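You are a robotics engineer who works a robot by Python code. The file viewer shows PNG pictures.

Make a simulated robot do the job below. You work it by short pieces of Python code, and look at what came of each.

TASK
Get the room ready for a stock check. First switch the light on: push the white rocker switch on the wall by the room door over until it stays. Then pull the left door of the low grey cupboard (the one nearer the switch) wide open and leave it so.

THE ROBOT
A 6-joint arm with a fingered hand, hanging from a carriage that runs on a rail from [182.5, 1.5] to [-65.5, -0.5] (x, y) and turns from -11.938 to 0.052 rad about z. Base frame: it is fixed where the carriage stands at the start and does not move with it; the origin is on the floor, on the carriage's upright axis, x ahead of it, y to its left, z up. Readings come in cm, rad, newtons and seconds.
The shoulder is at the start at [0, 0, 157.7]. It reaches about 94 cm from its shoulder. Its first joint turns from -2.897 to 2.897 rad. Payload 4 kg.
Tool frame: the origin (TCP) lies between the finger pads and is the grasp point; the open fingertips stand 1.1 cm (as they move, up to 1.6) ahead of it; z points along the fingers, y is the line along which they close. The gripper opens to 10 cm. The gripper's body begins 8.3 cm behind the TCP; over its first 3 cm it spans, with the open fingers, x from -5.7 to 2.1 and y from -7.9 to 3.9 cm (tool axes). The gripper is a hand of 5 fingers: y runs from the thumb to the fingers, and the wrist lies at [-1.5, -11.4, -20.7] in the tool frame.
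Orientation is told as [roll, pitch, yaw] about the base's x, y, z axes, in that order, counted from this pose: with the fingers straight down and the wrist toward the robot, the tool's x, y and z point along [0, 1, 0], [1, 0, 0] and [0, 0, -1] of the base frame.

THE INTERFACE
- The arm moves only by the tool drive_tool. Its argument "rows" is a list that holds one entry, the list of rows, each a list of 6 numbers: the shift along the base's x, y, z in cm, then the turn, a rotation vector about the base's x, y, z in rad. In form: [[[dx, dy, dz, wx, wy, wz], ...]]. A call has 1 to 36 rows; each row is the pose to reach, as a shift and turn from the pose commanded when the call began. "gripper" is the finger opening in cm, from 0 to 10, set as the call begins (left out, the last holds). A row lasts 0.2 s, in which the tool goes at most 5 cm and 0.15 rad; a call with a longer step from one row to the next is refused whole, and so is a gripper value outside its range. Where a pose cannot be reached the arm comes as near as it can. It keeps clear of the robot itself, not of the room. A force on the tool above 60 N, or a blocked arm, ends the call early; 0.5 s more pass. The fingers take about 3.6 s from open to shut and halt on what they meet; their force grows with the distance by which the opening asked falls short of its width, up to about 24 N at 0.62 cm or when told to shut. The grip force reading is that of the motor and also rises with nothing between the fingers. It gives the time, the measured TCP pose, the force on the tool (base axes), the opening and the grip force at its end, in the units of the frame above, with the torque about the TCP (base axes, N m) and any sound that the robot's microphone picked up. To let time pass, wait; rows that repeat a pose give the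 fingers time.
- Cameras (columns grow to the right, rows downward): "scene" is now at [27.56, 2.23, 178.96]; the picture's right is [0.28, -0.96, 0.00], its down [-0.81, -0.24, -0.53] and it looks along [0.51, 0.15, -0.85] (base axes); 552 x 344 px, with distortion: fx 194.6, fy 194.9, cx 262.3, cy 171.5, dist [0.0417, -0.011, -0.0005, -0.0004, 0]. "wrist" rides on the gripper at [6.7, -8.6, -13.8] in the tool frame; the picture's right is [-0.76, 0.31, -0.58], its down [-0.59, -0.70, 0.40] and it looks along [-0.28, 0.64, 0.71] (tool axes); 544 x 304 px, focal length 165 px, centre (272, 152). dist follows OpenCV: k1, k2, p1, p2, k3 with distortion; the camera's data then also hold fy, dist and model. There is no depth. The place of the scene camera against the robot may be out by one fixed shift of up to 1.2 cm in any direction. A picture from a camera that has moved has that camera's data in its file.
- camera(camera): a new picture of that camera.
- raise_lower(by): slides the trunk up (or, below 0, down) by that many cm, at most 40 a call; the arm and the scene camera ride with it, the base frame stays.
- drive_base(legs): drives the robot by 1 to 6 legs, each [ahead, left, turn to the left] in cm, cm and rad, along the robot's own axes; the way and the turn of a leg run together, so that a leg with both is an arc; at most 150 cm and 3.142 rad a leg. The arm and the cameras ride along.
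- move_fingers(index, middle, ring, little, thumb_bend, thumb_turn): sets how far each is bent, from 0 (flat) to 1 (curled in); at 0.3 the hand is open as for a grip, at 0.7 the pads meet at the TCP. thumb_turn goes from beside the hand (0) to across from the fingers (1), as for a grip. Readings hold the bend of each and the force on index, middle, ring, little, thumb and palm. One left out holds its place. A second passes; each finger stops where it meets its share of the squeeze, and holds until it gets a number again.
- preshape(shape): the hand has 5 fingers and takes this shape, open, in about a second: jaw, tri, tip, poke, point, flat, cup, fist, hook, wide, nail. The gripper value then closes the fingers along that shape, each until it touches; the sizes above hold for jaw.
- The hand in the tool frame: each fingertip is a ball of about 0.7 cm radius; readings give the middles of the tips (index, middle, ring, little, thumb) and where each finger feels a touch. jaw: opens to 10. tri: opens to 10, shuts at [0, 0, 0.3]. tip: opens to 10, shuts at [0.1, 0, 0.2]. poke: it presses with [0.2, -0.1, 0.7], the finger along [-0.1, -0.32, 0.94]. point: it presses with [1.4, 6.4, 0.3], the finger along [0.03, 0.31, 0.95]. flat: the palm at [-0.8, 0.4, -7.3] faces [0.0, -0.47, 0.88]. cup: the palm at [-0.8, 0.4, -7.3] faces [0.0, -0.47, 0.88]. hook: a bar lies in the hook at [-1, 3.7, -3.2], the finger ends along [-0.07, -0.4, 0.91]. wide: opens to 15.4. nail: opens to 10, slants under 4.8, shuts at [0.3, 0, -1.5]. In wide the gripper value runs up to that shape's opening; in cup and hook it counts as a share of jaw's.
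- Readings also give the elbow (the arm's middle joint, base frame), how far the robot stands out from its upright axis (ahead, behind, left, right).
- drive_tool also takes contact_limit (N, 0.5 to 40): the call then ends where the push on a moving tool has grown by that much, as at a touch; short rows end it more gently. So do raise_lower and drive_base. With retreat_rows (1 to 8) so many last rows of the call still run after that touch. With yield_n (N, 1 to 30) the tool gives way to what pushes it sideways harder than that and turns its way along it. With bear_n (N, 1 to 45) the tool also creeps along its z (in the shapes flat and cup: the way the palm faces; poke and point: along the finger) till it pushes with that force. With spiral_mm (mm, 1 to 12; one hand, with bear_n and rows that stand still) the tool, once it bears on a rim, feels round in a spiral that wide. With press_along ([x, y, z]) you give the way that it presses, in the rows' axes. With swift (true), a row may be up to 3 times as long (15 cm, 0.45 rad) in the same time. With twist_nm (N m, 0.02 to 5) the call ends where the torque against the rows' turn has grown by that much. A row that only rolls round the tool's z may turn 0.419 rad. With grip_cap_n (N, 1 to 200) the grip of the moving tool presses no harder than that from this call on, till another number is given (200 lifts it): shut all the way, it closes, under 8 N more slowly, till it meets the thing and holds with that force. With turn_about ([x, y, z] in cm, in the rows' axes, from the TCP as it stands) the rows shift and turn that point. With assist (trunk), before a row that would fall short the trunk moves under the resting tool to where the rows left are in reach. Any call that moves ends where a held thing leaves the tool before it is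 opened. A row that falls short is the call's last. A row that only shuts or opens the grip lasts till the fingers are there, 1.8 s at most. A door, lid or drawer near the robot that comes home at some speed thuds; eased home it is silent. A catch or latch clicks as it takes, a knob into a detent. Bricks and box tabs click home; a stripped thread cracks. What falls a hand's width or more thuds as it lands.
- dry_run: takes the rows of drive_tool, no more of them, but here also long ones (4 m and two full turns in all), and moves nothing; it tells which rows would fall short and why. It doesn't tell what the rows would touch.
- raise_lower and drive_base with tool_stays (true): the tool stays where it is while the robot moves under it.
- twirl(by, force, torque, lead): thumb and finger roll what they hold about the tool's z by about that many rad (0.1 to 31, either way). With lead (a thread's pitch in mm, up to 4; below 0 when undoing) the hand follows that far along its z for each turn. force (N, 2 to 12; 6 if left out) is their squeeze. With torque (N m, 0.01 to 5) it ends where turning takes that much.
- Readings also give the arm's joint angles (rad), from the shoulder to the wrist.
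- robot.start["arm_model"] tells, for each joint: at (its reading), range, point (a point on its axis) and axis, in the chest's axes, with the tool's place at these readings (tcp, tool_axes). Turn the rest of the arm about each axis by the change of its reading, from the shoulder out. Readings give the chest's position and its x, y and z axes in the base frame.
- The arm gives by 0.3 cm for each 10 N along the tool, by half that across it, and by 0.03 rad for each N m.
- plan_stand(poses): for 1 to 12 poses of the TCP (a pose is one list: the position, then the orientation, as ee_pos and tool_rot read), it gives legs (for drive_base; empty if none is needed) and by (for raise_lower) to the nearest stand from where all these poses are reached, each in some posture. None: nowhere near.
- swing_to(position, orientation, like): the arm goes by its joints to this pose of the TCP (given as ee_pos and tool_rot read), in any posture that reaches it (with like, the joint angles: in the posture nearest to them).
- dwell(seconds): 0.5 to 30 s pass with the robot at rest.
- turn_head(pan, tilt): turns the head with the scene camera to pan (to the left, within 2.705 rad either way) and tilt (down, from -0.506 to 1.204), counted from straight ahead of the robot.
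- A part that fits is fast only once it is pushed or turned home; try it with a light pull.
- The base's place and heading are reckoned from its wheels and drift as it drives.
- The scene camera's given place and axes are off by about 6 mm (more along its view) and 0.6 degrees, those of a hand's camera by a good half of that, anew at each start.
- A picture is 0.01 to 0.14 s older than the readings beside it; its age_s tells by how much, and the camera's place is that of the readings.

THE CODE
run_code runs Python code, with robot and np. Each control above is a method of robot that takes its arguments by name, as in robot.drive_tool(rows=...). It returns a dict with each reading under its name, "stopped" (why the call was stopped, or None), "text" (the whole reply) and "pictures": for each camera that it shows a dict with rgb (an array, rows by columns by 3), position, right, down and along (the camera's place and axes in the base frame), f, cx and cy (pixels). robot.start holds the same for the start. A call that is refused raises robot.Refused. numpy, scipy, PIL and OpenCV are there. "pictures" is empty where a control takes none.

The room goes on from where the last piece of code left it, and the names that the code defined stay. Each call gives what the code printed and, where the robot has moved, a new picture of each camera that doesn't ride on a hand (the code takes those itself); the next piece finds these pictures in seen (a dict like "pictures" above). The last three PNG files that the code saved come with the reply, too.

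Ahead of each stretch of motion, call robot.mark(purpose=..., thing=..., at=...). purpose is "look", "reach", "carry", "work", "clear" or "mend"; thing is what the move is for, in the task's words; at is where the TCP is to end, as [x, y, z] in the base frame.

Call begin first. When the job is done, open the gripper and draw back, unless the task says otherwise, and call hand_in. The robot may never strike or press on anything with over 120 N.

Request:
begin()

```text
The code runs in /workdir/runs/start0.
time: 0.0
ee_pos: [43.82, -19.73, 98.18]
tool_rot: [-0.001, 0.0, 0.001]
contact_force: [0.2, 0.5, 0.1]
torque: [0.01, 0.03, -0.04]
width: 9.99
grasp_force: 0.1
shape: jaw
bend: [0.3, 0.3, 0.3, 0.3, 0.3, 0.98]
finger forces: [0.0, 0.1, 0.1, 0.1, 0.0, 0.0]
fingertips: [[0.65, 5.54, -0.01], [-1.09, 5.65, 0.38], [-2.76, 5.74, -0.01], [-4.37, 5.34, -2.11], [-0.06, -5.77, 0.35]]
joint angles: [0.717, 0.105, 0.0, 1.511, -0.757, -0.96, 0.051]
elbow: [5.79, -5.08, 121.43]
trunk travel left (down, up): [-53.0, 7.0]
robot x, y, heading: [-0.42, 0.29, 0.003]
stands out: [51.0, 10.0, 10.0, 26.1]
chest position: [-0.03, -0.11, 157.73]
chest axes: [[1.0, 0.0, 0.0], [0.0, 1.0, 0.0], [0.0, 0.0, 1.0]]
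head pan, tilt: [0.286, 1.007]
at 0 s; pictures: scene
```

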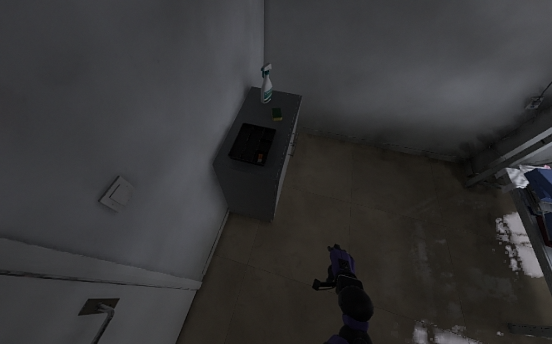

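```python
from PIL import Image
import cv2, json
s=robot.start
for k,v in s.items():
    if k not in('pictures','text'): print(k, v)
p=s['pictures']['scene']
print({k:v for k,v in p.items() if k!='rgb'})
def save(p,name,scale=3,box=None,gain=1.0,gamma=1.0):
    im=p['rgb'] if isinstance(p,dict) else p
    if box: im=im[box[1]:box[3],box[0]:box[2]]
    im=np.clip(255*(np.clip(im.astype(float)*gain/255,0,1))**gamma,0,255).astype(np.uint8)
    im=cv2.resize(im,None,fx=scale,fy=scale,interpolation=cv2.INTER_CUBIC)
    Image.fromarray(im).save(name)
save(p,'a.png',3,gain=1.8,gamma=0.8)
w=robot.camera(camera='wrist')
print(w.keys())
pw=w['pictures']['wrist']
print({k:v for k,v in pw.items() if k!='rgb'})
save(pw,'b.png',2,gain=1.8,gamma=0.8)
```

```text
stopped None
time 0.0
ee_pos [43.82, -19.73, 98.18]
tool_rot [-0.001, 0.0, 0.001]
contact_force [0.2, 0.5, 0.1]
torque [0.01, 0.03, -0.04]
width 9.99
grasp_force 0.1
shape jaw
bend [0.3, 0.3, 0.3, 0.3, 0.3, 0.98]
finger forces [0.0, 0.1, 0.1, 0.1, 0.0, 0.0]
fingertips [[0.65, 5.54, -0.01], [-1.09, 5.65, 0.38], [-2.76, 5.74, -0.01], [-4.37, 5.34, -2.11], [-0.06, -5.77, 0.35]]
joint angles [0.717, 0.105, 0.0, 1.511, -0.757, -0.96, 0.051]
elbow [5.79, -5.08, 121.43]
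trunk travel left (down, up) [-53.0, 7.0]
robot x, y, heading [-0.42, 0.29, 0.003]
stands out [51.0, 10.0, 10.0, 26.1]
chest position [-0.03, -0.11, 157.73]
chest axes [[1.0, 0.0, 0.0], [0.0, 1.0, 0.0], [0.0, 0.0, 1.0]]
head pan, tilt [0.286, 1.007]
arm_model {'at': [0.71768, 0.10507, 0.0, 1.51093, -0.75782, -0.95906, 0.04992], 'range': [[-2.86234, 2.86234], [-1.15192, 2.16421], [0.0, 0.0], [0.03491, 2.56563], [-1.46608, 1.46608], [-2.00713, 2.00713], [-3.00197, 3.00197]], 'point': [[0.0, 0.0, 10.28], [0.0, 0.0, 0.0], [0.88, -0.77, -11.07], [5.74, -5.01, -36.52], [24.66, -21.53, -39.13], [32.46, -21.21, -38.88], [36.67, -21.22, -44.47]], 'axis': [[0.0, 0.0, -1.0], [-0.6576, -0.7534, 0.0], [0.0, 0.0, 0.0], [-0.6576, -0.7534, 0.0], [0.0341, -0.0298, -0.999], [0.0396, -0.9987, 0.0311], [0.6014, -0.001, -0.7989]], 'slides': [False, False, False, False, False, False, False], 'tcp': [43.88, -19.73, -59.58], 'tool_axes': [[0.0003, 1.0, -0.001], [1.0, -0.0003, -0.0005], [-0.0005, -0.001, -1.0]]}
{'position': array([ 27.56,   2.23, 178.96]), 'right': array([ 0.2831, -0.9591,  0.    ]), 'down': array([-0.8105, -0.2393, -0.5347]), 'along': array([ 0.5128,  0.1514, -0.8451]), 'f': 194.6, 'cx': 262.3, 'cy': 171.5, 'fy': 194.9, 'dist': array([ 0.0417, -0.011 , -0.0005, -0.0004,  0.    ]), 'model': 'radial', 'age_s': 0.035}
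dict_keys(['stopped', 'text', 'taken', 'pictures'])
{'position': array([ 35.32, -13.06, 112.05]), 'right': array([ 0.3072, -0.7556,  0.5784]), 'down': array([-0.7036, -0.5895, -0.3966]), 'along': array([ 0.6407, -0.2852, -0.7128]), 'f': 164.8, 'cx': 272.0, 'cy': 152.0, 'age_s': 0.028}
at 0 s; pictures: a.png, b.png
```

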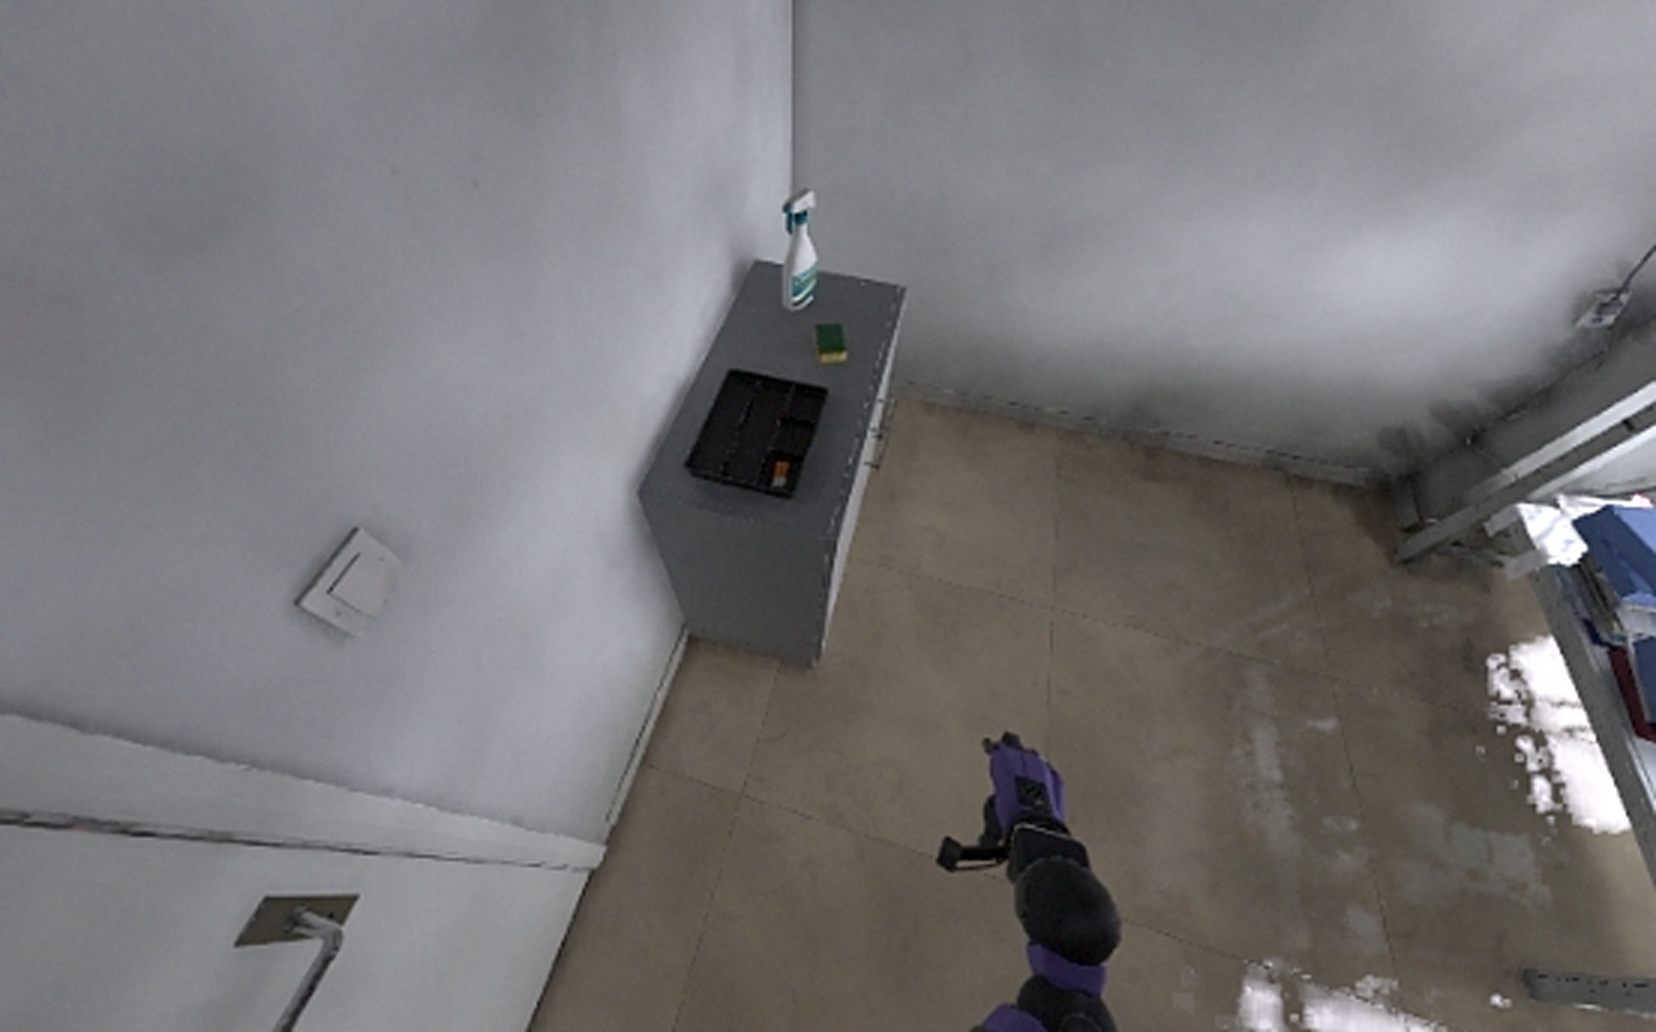

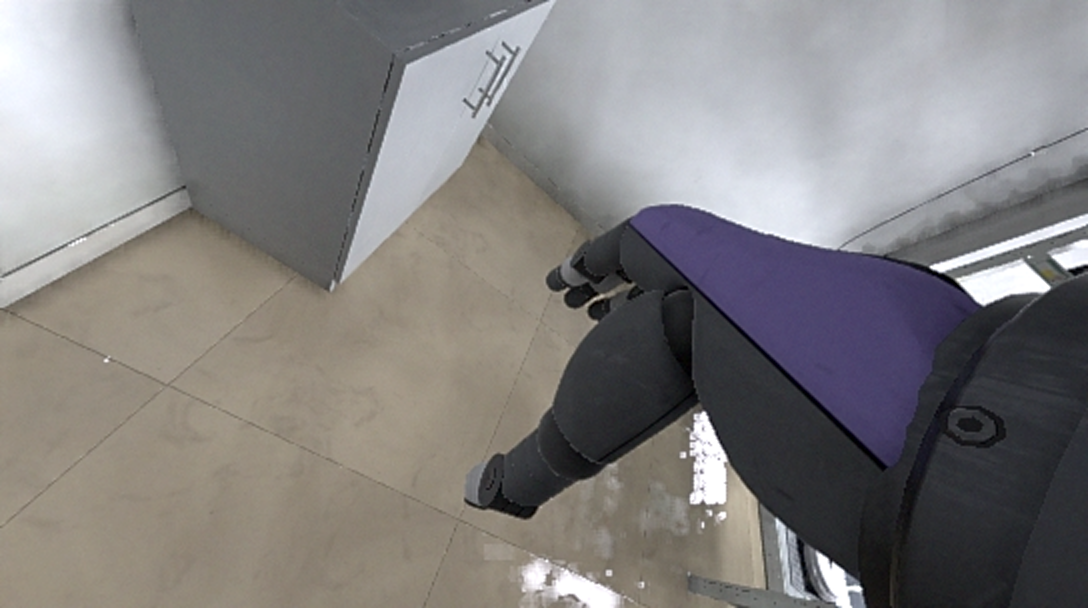

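```python
def ray(p,u,v):
    K=np.array([[p['f'],0,p['cx']],[0,p.get('fy',p['f']),p['cy']],[0,0,1]])
    d=np.array(p.get('dist',np.zeros(5)),float)
    x,y=cv2.undistortPointsIter(np.array([[[u,v]]],float),K,d,None,None,(cv2.TERM_CRITERIA_COUNT|cv2.TERM_CRITERIA_EPS,50,1e-9))[0,0]
    r=np.array(p['right'])*x+np.array(p['down'])*y+np.array(p['along'])
    return np.array(p['position'],float), r/np.linalg.norm(r)
def hit(p,u,v,ax,val):
    o,r=ray(p,u,v); t=(val-o[ax])/r[ax]; return o+t*r
def proj(p,P):
    P=np.atleast_2d(np.array(P,float))-np.array(p['position'])
    C=np.stack([P@np.array(p['right']),P@np.array(p['down']),P@np.array(p['along'])],1)
    K=np.array([[p['f'],0,p['cx']],[0,p.get('fy',p['f']),p['cy']],[0,0,1]])
    d=np.array(p.get('dist',np.zeros(5)),float)
    return cv2.projectPoints(C,np.zeros(3),np.zeros(3),K,d)[0][:,0]
def tri(obs):
    A=np.zeros((3,3));b=np.zeros(3);R=[]
    for p,u,v in obs:
        o,r=ray(p,u,v);M=np.eye(3)-np.outer(r,r);A+=M;b+=M@o;R.append((o,M))
    X=np.linalg.solve(A,b)
    return X,[round(float(np.linalg.norm(M@(X-o))),2) for o,M in R]
np.set_printoptions(precision=2,suppress=True)
def S(u,v,sc=3,box=(0,0)): return ((u+0.5)/sc-0.5+box[0],(v+0.5)/sc-0.5+box[1])
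p0=p;pw0=pw
for n,(u,v) in dict(skirt1=(690,638),skirt2=(606,846),cupfl=(815,668),door=(590,872),door2=(530,1025),far=(897,399),far2=(1370,487)).items():
    print(n,hit(p0,*S(u,v),2,0))
for n,(u,v) in dict(skirt1=(191,208),skirt2=(0,308),cupfl=(332,291)).items():
    print(n,hit(pw0,*S(u,v,2),2,0))
print(tri([(p0,*S(833,541)),(pw0,*S(399,56,2))]))
save(p0,'a.png',14,box=(85,165,150,222),gain=2.2)
save(p0,'b.png',10,box=(255,80,325,190),gain=2.2)
save(pw0,'c.png',8,box=(180,0,300,90),gain=1.5)
```

```text
skirt1 [82.94 51.19  0.  ]
skirt2 [23.53 51.14  0.  ]
cupfl [84.84 10.36  0.  ]
door [17.17 52.49  0.  ]
door2 [-13.23  51.88   0.  ]
far [203.52   7.13   0.  ]
far2 [ 207.68 -165.22    0.  ]
skirt1 [82.94 51.18  0.  ]
skirt2 [43.74 51.04  0.  ]
cupfl [84.72 10.63  0.  ]
(array([83.94,  9.91, 80.73]), [0.15, 0.15])
at 0 s; pictures: a.png, b.png, c.png
```

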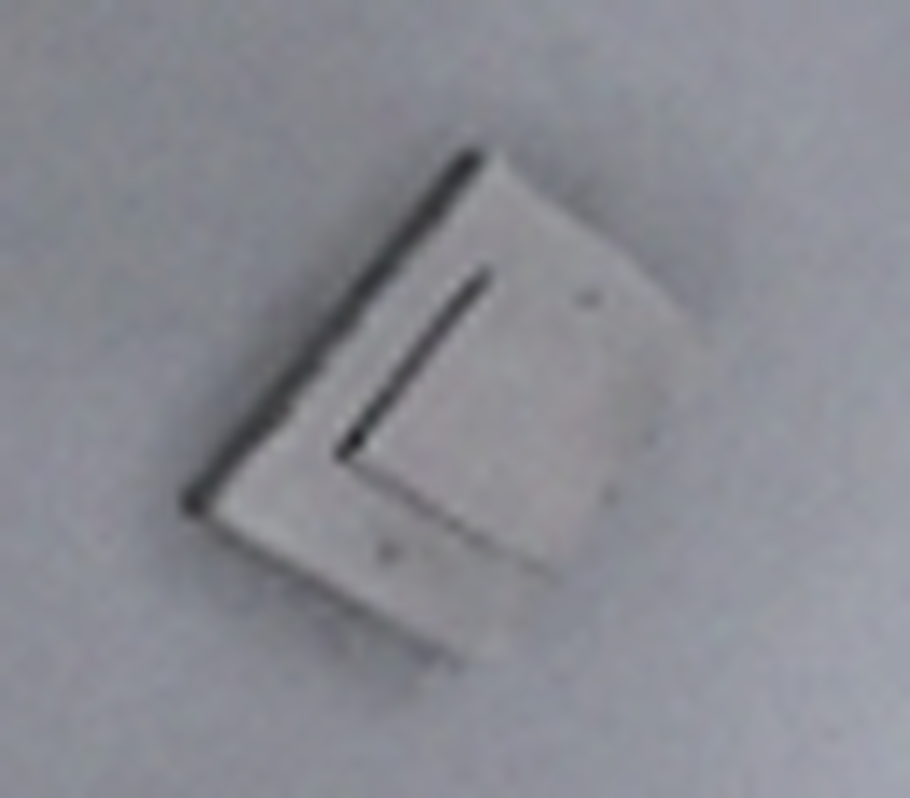

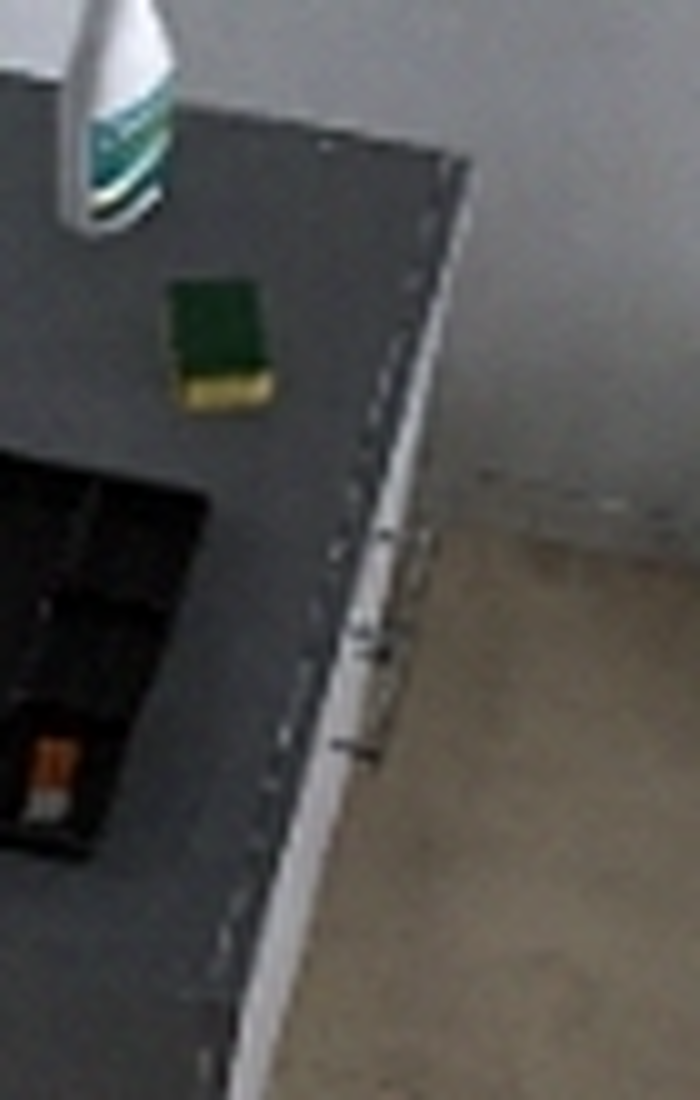

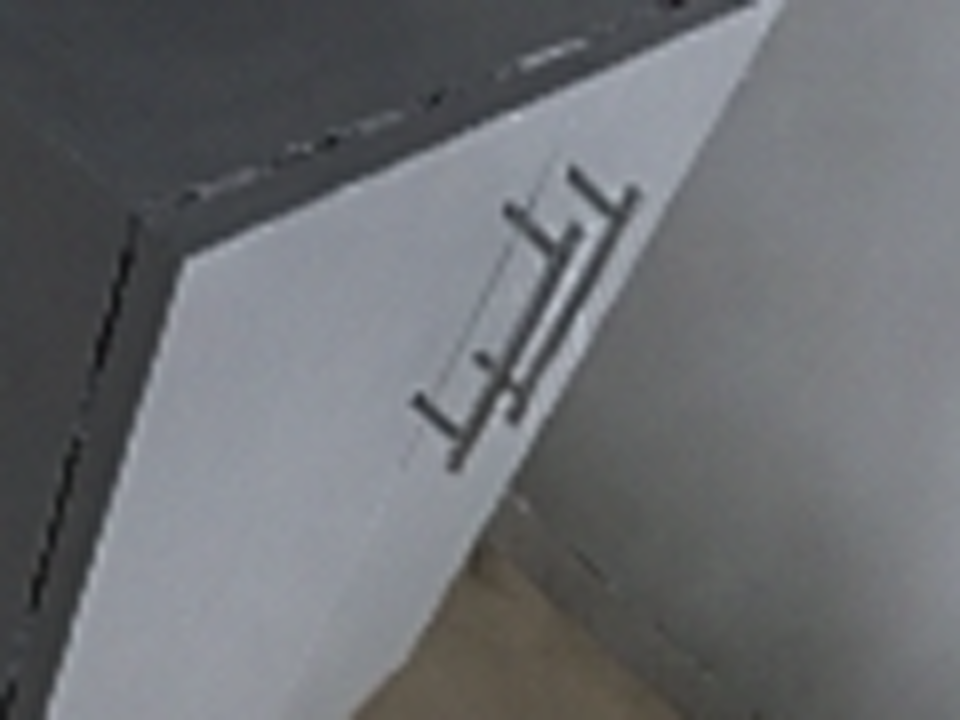

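```python
b=(85,165)
for n,(u,v,y) in dict(tl_back=(180,497,52.4),tr_back=(467,147,52.4),tl=(207,515,51.4),tr=(492,160,51.4),br=(715,350,51.4),bl=(485,668,51.4),rtl=(360,460,50.5),rtr=(497,280,50.5),rtlb=(335,452,51.4),rbl=(560,578,51),s1=(388,551,51.4),s2=(587,298,51.4)).items():
    print(n,hit(p0,*S(u,v,14,b),1,y))
bs=(255,80);bw=(180,0)
print('cup back top',hit(p0,*S(639,492),2,80.7),hit(p0,*S(757,261),2,80.7),hit(p0,*S(906,287),2,80.7))
print('door top corner',hit(pw0,*S(187,260,8,bw),2,80.5),hit(pw0,*S(137,212,8,bw),2,80.7))
for y in (8.5,9,9.5):
  for n,(u,v) in dict(Lt=(508,208),Lb=(417,400),Rt=(573,172),Rb=(480,356),gap=(480,298)).items():
    print(y,n,hit(pw0,*S(u,v,8,bw),1,y))
print(tri([(p0,*S(352,632,10,bs)),(pw0,*S(508,208,8,bw))]))
print(tri([(p0,*S(333,745,10,bs)),(pw0,*S(417,400,8,bw))]))
print(tri([(p0,*S(376,755,10,bs)),(pw0,*S(464,447,8,bw))]))
print(tri([(p0,*S(378,533,10,bs)),(pw0,*S(573,172,8,bw))]))
```

```text
tl_back [ 36.52  52.4  128.16]
tr_back [ 44.91  52.4  128.21]
tl [ 36.3  51.4 128.4]
tr [ 44.68  51.4  128.51]
br [ 44.57  51.4  119.88]
bl [ 36.39  51.4  119.79]
rtl [ 38.34  50.5  127.23]
rtr [ 42.59  50.5  127.35]
rtlb [ 38.42  51.4  126.9 ]
rbl [ 38.61  51.   120.05]
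s1 [ 37.38  51.4  124.14]
s2 [ 43.71  51.4  124.06]
cup back top [84.02 50.53 80.7 ] [163.19  51.02  80.7 ] [163.73  10.18  80.7 ]
door top corner [83.79  8.74 80.5 ] [83.6  10.69 80.7 ]
8.5 Lt [116.35   8.5   75.36]
8.5 Lb [116.59   8.5   62.8 ]
8.5 Rt [125.16   8.5   75.62]
8.5 Rb [125.24   8.5   63.09]
8.5 gap [119.2    8.5   69.06]
9 Lt [118.23   9.    74.51]
9 Lb [118.48   9.    61.66]
9 Rt [127.25   9.    74.78]
9 Rb [127.32   9.    61.95]
9 gap [121.14   9.    68.06]
9.5 Lt [120.11   9.5   73.66]
9.5 Lb [120.36   9.5   60.52]
9.5 Rt [129.33   9.5   73.93]
9.5 Rb [129.41   9.5   60.82]
9.5 gap [123.09   9.5   67.07]
(array([119.68,   9.34,  73.87]), [0.05, 0.05])
(array([119.61,   9.24,  61.  ]), [0.06, 0.06])
(array([120.17,   5.77,  60.4 ]), [0.12, 0.12])
(array([129.36,   9.49,  73.92]), [0.02, 0.02])
at 0 s; pictures: none, as the robot has not moved
```

```python
from scipy.spatial.transform import Rotation as Rot, Slerp
from scipy.optimize import least_squares
AM=s['arm_model']
R0=np.array([[0,1,0],[1,0,0],[0,0,-1.]]).T
def Rof(rpy): return Rot.from_euler('xyz',rpy).as_matrix()@R0
def rpyof(R): return Rot.from_matrix(R@R0.T).as_euler('xyz')
def fk(q,chest=np.zeros(3)):
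    R=np.eye(3);t=np.zeros(3);pts=[]
    for i in range(7):
        a=np.array(AM['axis'][i]);P=np.array(AM['point'][i])
        pts.append(R@P+t+chest)
        if np.linalg.norm(a)<.5: continue
        Ri=Rot.from_rotvec(a/np.linalg.norm(a)*(q[i]-AM['at'][i])).as_matrix()
        t=t+R@(P-Ri@P);R=R@Ri
    return R@np.array(AM['tcp'])+t+chest, R@np.array(AM['tool_axes']).T, np.array(pts)
idx=[0,1,3,4,5,6]
lo=np.array(AM['range'])[idx,0];hi=np.array(AM['range'])[idx,1]
def ik(P,R,chest,q0):
    def full(x):
        q=np.zeros(7);q[idx]=x;return q
    def f(x):
        p_,R_,_=fk(full(x),chest)
        return np.r_[p_-P,30*Rot.from_matrix(R_@R.T).as_rotvec()]
    r=least_squares(f,np.clip(np.array(q0)[idx],lo+1e-3,hi-1e-3),bounds=(lo,hi))
    return full(r.x),np.linalg.norm(r.fun)
def Rz(d): return Rot.from_euler('z',d,degrees=True).as_matrix()
def Rx(d): return Rot.from_euler('x',d,degrees=True).as_matrix()
def Ry(d): return Rot.from_euler('y',d,degrees=True).as_matrix()
RH=np.array([[0,0,1],[1,0,0],[0,1,0.]]).T
cur=s
def path(P0,Ra,P1,Rb,step=4.0,rstep=0.12,via=None,n=None):
    P0=np.array(P0,float);P1=np.array(P1,float)
    rv=Rot.from_matrix(Rb@Ra.T).as_rotvec()
    C=(P0+P1)/2 if via is None else np.array(via,float)
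    L=np.linalg.norm(C-P0)+np.linalg.norm(P1-C)
    if n is None: n=int(max(2,np.ceil(1.25*max(L/step,np.linalg.norm(rv)/rstep))))
    v=np.minimum(1,np.minimum(np.arange(n)+.7,n-np.arange(n)-.3)/(0.2*n));u=np.cumsum(v)/v.sum()
    return [list(map(float,np.r_[(1-t)**2*P0+2*t*(1-t)*C+t*t*P1-P0,rv*t])) for t in u]
ch=np.array(s['chest position'])
q=np.array(s['joint angles'])
rows=path(s['ee_pos'],Rof(s['tool_rot']),[40.5,42,122],RH)
for r_ in rows:
    q,e=ik(np.array(s['ee_pos'])+r_[:3],Rot.from_rotvec(r_[3:]).as_matrix()@Rof(s['tool_rot']),ch,q)
    print(np.array(r_[:3]),q,round(e,2),fk(q,ch)[2][[3,5]].ravel())
print(robot.dry_run(rows=[rows])['text'])
```

```text
[-0.03  0.6   0.23] [ 0.72  0.1   0.    1.52 -0.79 -0.96  0.09] 0.0 [  5.61  -5.01 121.18  32.36 -20.94 119.08]
[-0.11  2.05  0.79] [ 0.71  0.1   0.    1.55 -0.85 -0.97  0.17] 0.0 [  5.51  -4.9  121.15  32.28 -20.25 119.56]
[-0.23  4.36  1.68] [ 0.71  0.09  0.    1.58 -0.96 -0.98  0.31] 0.0 [  5.42  -4.75 121.12  32.16 -19.15 120.26]
[-0.4   7.52  2.9 ] [ 0.69  0.09  0.    1.61 -1.09 -0.97  0.5 ] 0.0 [  5.36  -4.57 121.09  31.99 -17.61 121.11]
[-0.6  11.11  4.29] [ 0.67  0.08  0.    1.65 -1.21 -0.95  0.69] 0.0 [  5.31  -4.31 121.05  31.79 -15.83 121.92]
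[-0.79 14.71  5.67] [ 0.63  0.07  0.    1.69 -1.3  -0.91  0.86] 0.0 [  5.18  -3.93 120.99  31.6  -13.98 122.57]
[-0.98 18.3   7.06] [ 0.59  0.06  0.    1.73 -1.36 -0.87  1.  ] 0.0 [  4.92  -3.44 120.9   31.41 -12.06 123.06]
[-1.18 21.89  8.45] [ 0.54  0.04  0.    1.77 -1.38 -0.82  1.12] 0.0 [  4.52  -2.86 120.8   31.22 -10.06 123.4 ]
[-1.37 25.48  9.83] [ 0.49  0.02  0.    1.8  -1.38 -0.76  1.22] 0.0 [  3.96  -2.23 120.7   31.02  -7.95 123.6 ]
[-1.56 29.07 11.22] [ 0.43 -0.    0.    1.83 -1.35 -0.71  1.29] 0.0 [  3.29  -1.61 120.6   30.83  -5.72 123.67]
[-1.76 32.66 12.6 ] [ 0.35 -0.03  0.    1.85 -1.29 -0.66  1.36] 0.0 [  2.53  -1.05 120.52  30.64  -3.37 123.62]
[-1.95 36.25 13.99] [ 0.27 -0.05  0.    1.86 -1.22 -0.6   1.4 ] 0.0 [  1.74  -0.6  120.47  30.44  -0.88 123.47]
[-2.14 39.84 15.37] [ 0.17 -0.07  0.    1.87 -1.13 -0.55  1.44] 0.0 [  1.02  -0.29 120.44  30.25   1.75 123.22]
[-2.34 43.43 16.76] [ 0.07 -0.09  0.    1.87 -1.02 -0.49  1.47] 0.0 [  0.46  -0.14 120.43  30.06   4.54 122.89]
[-2.53 47.02 18.15] [-0.05 -0.09  0.    1.86 -0.9  -0.42  1.5 ] 0.0 [  0.19  -0.1  120.42  29.86   7.48 122.49]
[-2.72 50.62 19.53] [-0.17 -0.09  0.    1.84 -0.77 -0.35  1.52] 0.0 [  0.29  -0.05 120.43  29.67  10.59 122.04]
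[-2.92 54.21 20.92] [-0.3  -0.08  0.    1.8  -0.64 -0.28  1.55] 0.0 [  0.79   0.14 120.43  29.48  13.87 121.55]
[-3.09 57.37 22.14] [-0.41 -0.05  0.    1.76 -0.52 -0.21  1.57] 0.0 [  1.56   0.58 120.46  29.3   16.91 121.11]
[-3.21 59.68 23.03] [-0.49 -0.03  0.    1.73 -0.44 -0.15  1.59] 0.0 [  2.27   1.11 120.51  29.18  19.21 120.78]
[-3.29 61.13 23.59] [-0.54 -0.01  0.    1.7  -0.39 -0.12  1.61] 0.0 [  2.77   1.56 120.57  29.1   20.69 120.58]
[-3.32 61.73 23.82] [-0.56 -0.01  0.    1.69 -0.37 -0.11  1.61] 0.0 [  2.99   1.76 120.59  29.07  21.31 120.49]
every row is in reach
fingertips at the last pose, as now bent (base frame): [[46.1, 42.0, 122.6], [46.3, 42.4, 120.9], [46.3, 42.0, 119.2], [45.9, 39.9, 117.7], [34.8, 42.3, 122.0]]
at 0 s; pictures: scene
```

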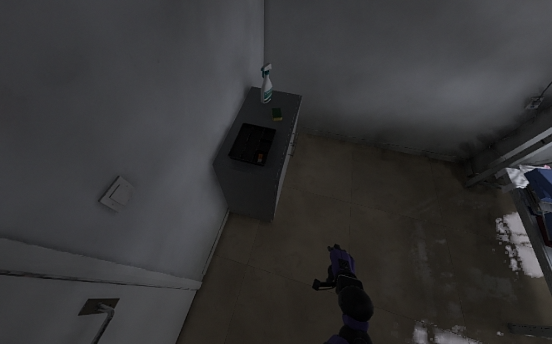

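```python
def show(r,keys=('stopped','time','ee_pos','tool_rot','contact_force','torque','width','grasp_force','bend','finger forces','fingertips','joint angles','robot x, y, heading','chest position')):
    for k in keys: print(k,r.get(k))
robot.mark(purpose='reach',thing='white rocker switch',at=[40.6,41,122.2])
cur=robot.preshape(shape='poke')
print(cur['text'])
RS=Rz(-8)@RH
rows=path(cur['ee_pos'],Rof(cur['tool_rot']),[40.6,41,122.2],RS)
cur=robot.drive_tool(rows=[rows])
print(cur['text'])
pw1=robot.camera(camera='wrist')['pictures']['wrist']
p1=robot.camera(camera='scene')['pictures']['scene']
save(pw1,'a.png',3,gain=1.3)
save(p1,'b.png',8,box=(80,150,220,260),gain=2.2)
```

```text
time: 1.6
ee_pos: [43.81, -19.74, 98.19]
tool_rot: [-0.001, 0.0, 0.001]
contact_force: [0.1, 0.8, 0.6]
torque: [-0.02, -0.01, 0.01]
width: 0.0
grasp_force: 0.1
shape: poke
bend: [0.7, 0.89, 0.89, 0.9, 1.0, 0.92]
finger forces: [0.1, 0.0, 0.1, 0.0, 0.1, 0.1]
fingertips: [[0.18, 0.62, 0.22], [-0.85, -0.97, -2.94], [-2.37, -1.27, -3.37], [-3.78, -1.32, -3.97], [1.18, 0.11, -3.54]]
joint angles: [0.717, 0.105, 0.0, 1.511, -0.757, -0.958, 0.051]
elbow: [5.79, -5.08, 121.43]
trunk travel left (down, up): [-53.0, 7.0]
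robot x, y, heading: [-0.42, 0.29, 0.003]
stands out: [48.2, 10.0, 10.0, 26.1]
chest position: [-0.03, -0.11, 157.73]
chest axes: [[1.0, 0.0, 0.0], [0.0, 1.0, 0.0], [0.0, 0.0, 1.0]]
head pan, tilt: [0.286, 1.007]
time: 6.3
ee_pos: [40.74, 40.97, 122.31]
tool_rot: [1.572, 0.005, -0.136]
contact_force: [0.2, -0.6, -1.1]
torque: [0.03, 0.03, 0.04]
width: 0.0
grasp_force: 0.1
shape: poke
bend: [0.72, 0.91, 0.94, 0.95, 1.0, 1.0]
finger forces: [0.1, 0.0, 0.0, 0.0, 0.1, 0.1]
fingertips: [[0.23, 0.25, -0.03], [-0.91, -1.14, -3.19], [-2.32, -1.64, -4.02], [-3.37, -1.64, -4.7], [0.72, -0.31, -3.92]]
joint angles: [-0.663, -0.058, 0.0, 1.754, -0.127, -0.129, 1.59]
elbow: [1.26, 0.93, 120.48]
joints allow a turn about the tool's z of: [1.047, -1.222]
trunk travel left (down, up): [-53.0, 7.0]
robot x, y, heading: [-0.42, 0.29, 0.003]
stands out: [44.5, 9.9, 41.9, 9.9]
chest position: [-0.03, -0.11, 157.73]
chest axes: [[1.0, 0.0, 0.0], [0.0, 1.0, 0.0], [0.0, 0.0, 1.0]]
head pan, tilt: [0.286, 1.007]
at 6 s; pictures: scene, a.png, b.png
```

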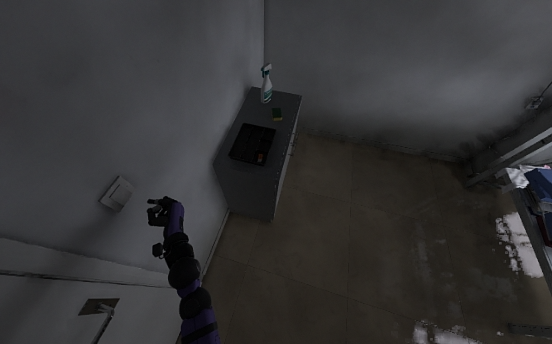

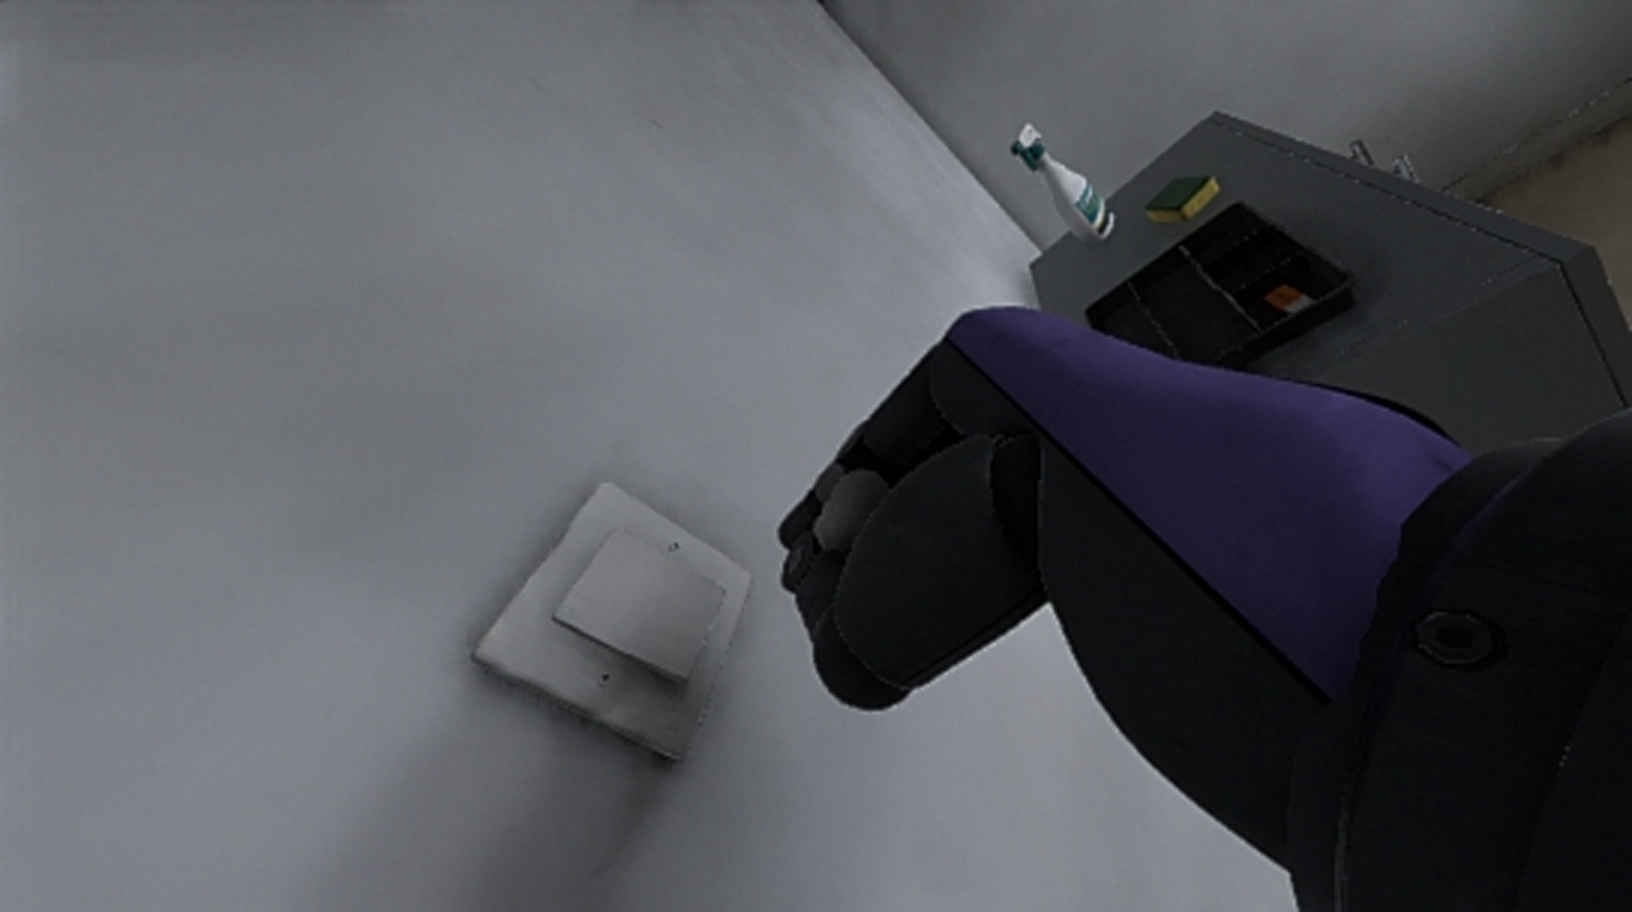

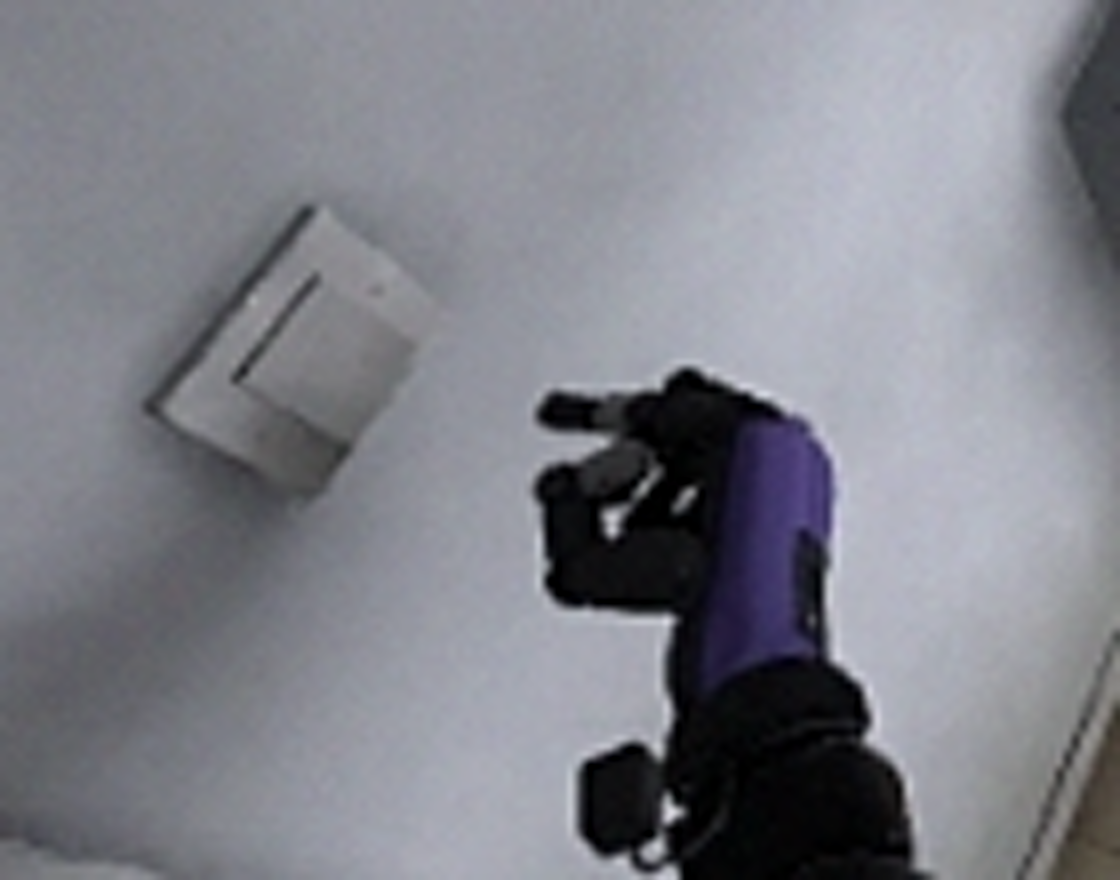

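```python
b=(85,165);b1=(80,150)
for n,(a_,c_) in dict(s1=((388,551),(605,677)),s2=((587,298),(674,546)),rtl=((360,460),(553,617)),rtr=((497,280),(614,529)),ptr=((492,160),(607,482))).items():
    print(n,tri([(p0,*S(*a_,14,b)),(pw1,*S(*c_,3))]))
print('rbl',tri([(p1,*S(350,445,8,b1)),(pw1,*S(686,679,3))]))
print('rbr',tri([(p1,*S(418,345,8,b1)),(pw1,*S(726,589,3))]))
Rc=Rof(cur['tool_rot']);tips=np.array(cur['ee_pos'])+np.array(cur['fingertips'])@Rc.T
print(tips)
print((proj(pw1,tips)+.5)*3, (proj(p1,tips)+.5-b1)*8)
save(pw1,'a.png',8,box=(150,150,300,260),gain=1.6)
```

```text
s1 (array([ 37.41,  50.92, 124.62]), [0.12, 0.12])
s2 (array([ 43.67,  50.34, 124.98]), [0.32, 0.32])
rtl (array([ 38.26,  50.  , 127.75]), [0.02, 0.02])
rtr (array([ 42.62,  49.93, 127.81]), [0.21, 0.21])
ptr (array([ 44.63,  50.31, 129.36]), [0.33, 0.33])
rbl (array([ 38.51,  50.08, 121.65]), [0.15, 0.15])
rbr (array([ 42.99,  50.06, 121.7 ]), [0.34, 0.34])
[[ 40.98  40.91 122.54]
 [ 39.17  37.97 121.4 ]
 [ 38.56  37.21 119.99]
 [ 38.46  36.54 118.94]
 [ 39.9   37.13 123.03]]
[[809.15 547.39]
 [884.52 578.21]
 [936.16 612.76]
 [980.27 627.35]
 [867.11 517.53]] [[593.31 437.97]
 [648.56 512.69]
 [673.14 545.55]
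 [698.7  561.54]
 [660.48 485.2 ]]
at 6 s; pictures: a.png
```

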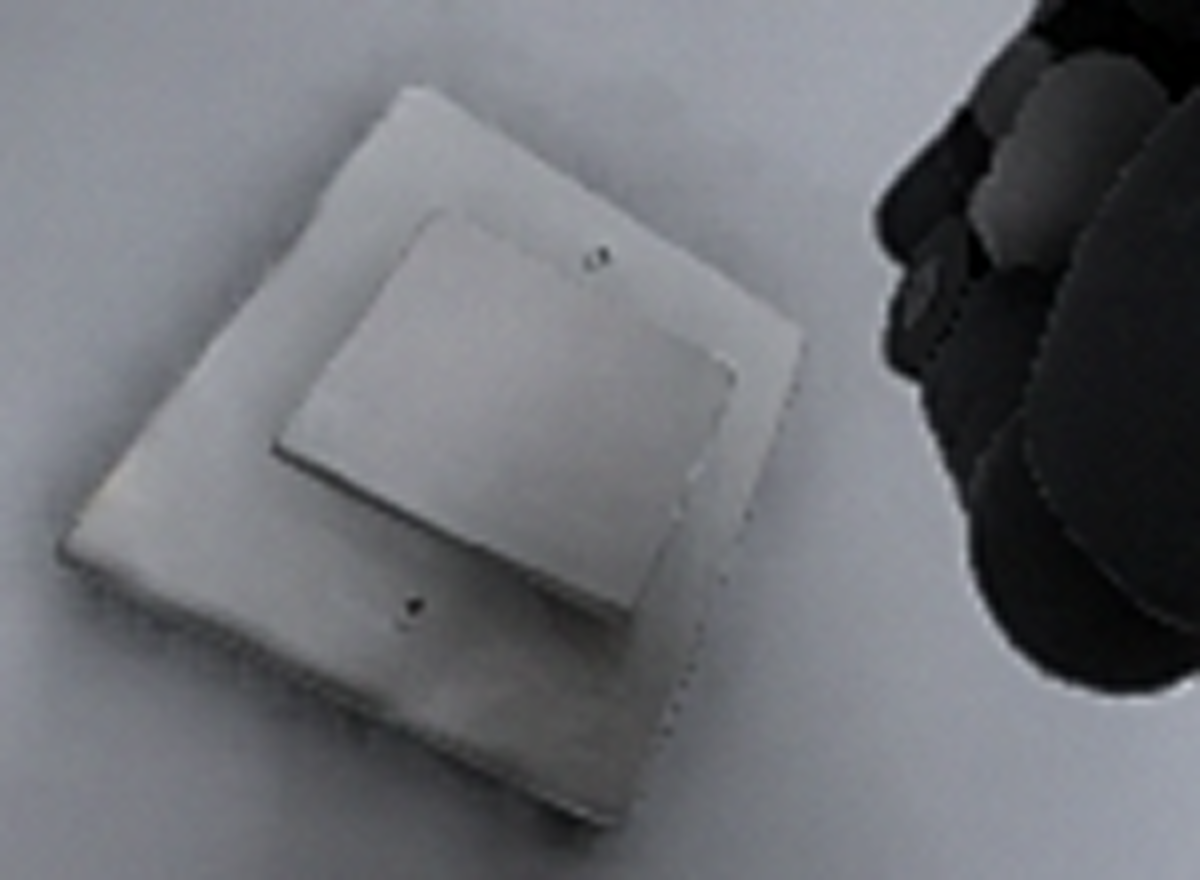

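```python
ims=[robot.camera(camera='wrist')['pictures']['wrist']['rgb'].astype(float) for _ in range(6)]
av=np.mean(ims,0)
ims2=[robot.camera(camera='scene')['pictures']['scene']['rgb'].astype(float) for _ in range(6)]
av2=np.mean(ims2,0)
def stretch(im,box,sc,name):
    c=im[box[1]:box[3],box[0]:box[2]].mean(2);a,b_=np.percentile(c,[0.5,99.9])
    c=np.clip((c-a)/(b_-a),0,1)*255
    Image.fromarray(np.clip(cv2.resize(c,None,fx=sc,fy=sc,interpolation=cv2.INTER_CUBIC),0,255).astype(np.uint8)).save(name)
stretch(av,(150,150,258,260),10,'a.png');stretch(av2,(92,170,142,218),20,'b.png')
bb=(150,150)
rk=np.array([S(*x,8,bb) for x in [(275,440),(437,207),(737,372),(628,610)]])
pl=np.array([S(*x,8,bb) for x in [(75,535),(420,85),(803,327),(618,822)]])
sc_=np.array([S(*x,8,bb) for x in [(412,610),(596,260)]])
def f(x):
    cx,cz,w,h,rw,rh,ry,tilt,yaw,pit=x
    R=Rz(yaw)@Rx(pit);C=np.array([cx,51,cz])
    P=np.array([[-w,0,h],[w,0,h],[w,0,-h],[-w,0,-h]])@R.T+C
    Q=(np.array([[-rw,ry,rh],[rw,ry,rh],[rw,ry,-rh],[-rw,ry,-rh]])@Rx(tilt).T)@R.T+C
    f.Q=Q;f.P=P
    return np.r_[(proj(pw1,P)-pl).ravel(),(proj(pw1,Q)-rk).ravel(),yaw*.3,pit*.3]
r=least_squares(f,[40.5,124.5,4.2,4.2,2.2,3,-1,0,0,0]);print(r.x,r.fun);f(r.x);print(f.Q,f.P)
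```

```text
[ 40.93 124.66   4.66   4.55   2.36   3.07  -0.76  -6.83   0.74   0.76] [-0.49  0.68  0.8  -0.15  0.22  0.9   0.27 -0.88 -0.07 -0.3  -0.14 -0.05
 -0.6  -0.39  0.16  0.23  0.22  0.23]
[[ 38.58  50.54 127.79]
 [ 43.3   50.6  127.79]
 [ 43.31  49.95 121.68]
 [ 38.58  49.89 121.68]] [[ 36.27  50.88 129.21]
 [ 45.59  51.   129.21]
 [ 45.59  51.12 120.1 ]
 [ 36.27  51.   120.1 ]]
at 6 s; pictures: a.png, b.png
```

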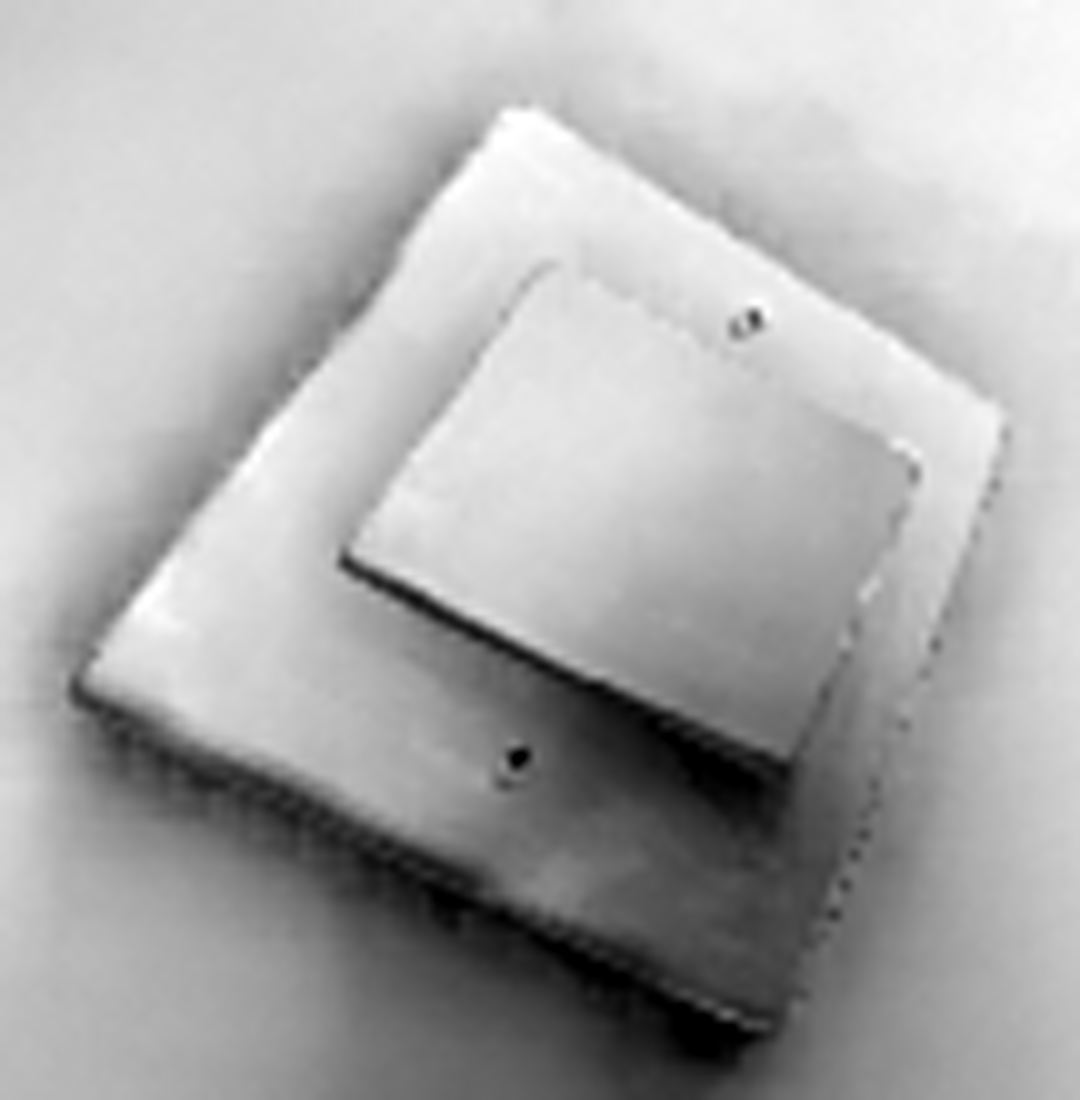

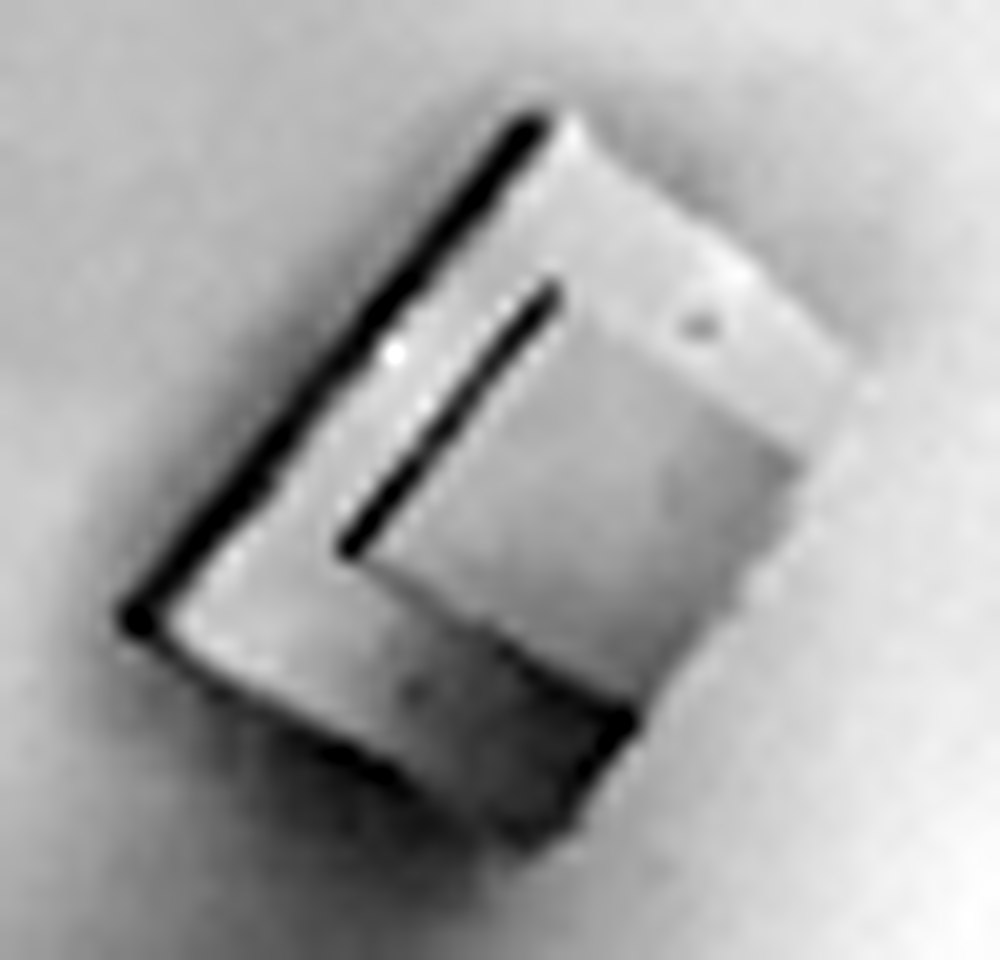

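```python
print(tri([(p1,*S(558,408,8,b1)),(pw1,*S(915,220,8,bb))]))
print(hit(pw1,*S(915,220,8,bb),1,41.0), hit(p1,*S(558,408,8,b1),1,41.0))
print(pw1['position'],p1['position'],p1['along'],p0['along'])
save(av.astype(np.uint8),'a.png',10,box=(240,110,340,220),gain=3.5)
save(av2.astype(np.uint8),'b.png',14,box=(135,185,205,265),gain=5)
```

```text
(array([ 41.79,  42.22, 122.94]), [0.38, 0.38])
[ 41.2   41.   123.26] [ 41.03  41.   125.13]
[ 30.42  28.44 129.11] [ 27.56   2.23 178.96] [ 0.51  0.15 -0.85] [ 0.51  0.15 -0.85]
at 6 s; pictures: a.png, b.png
```

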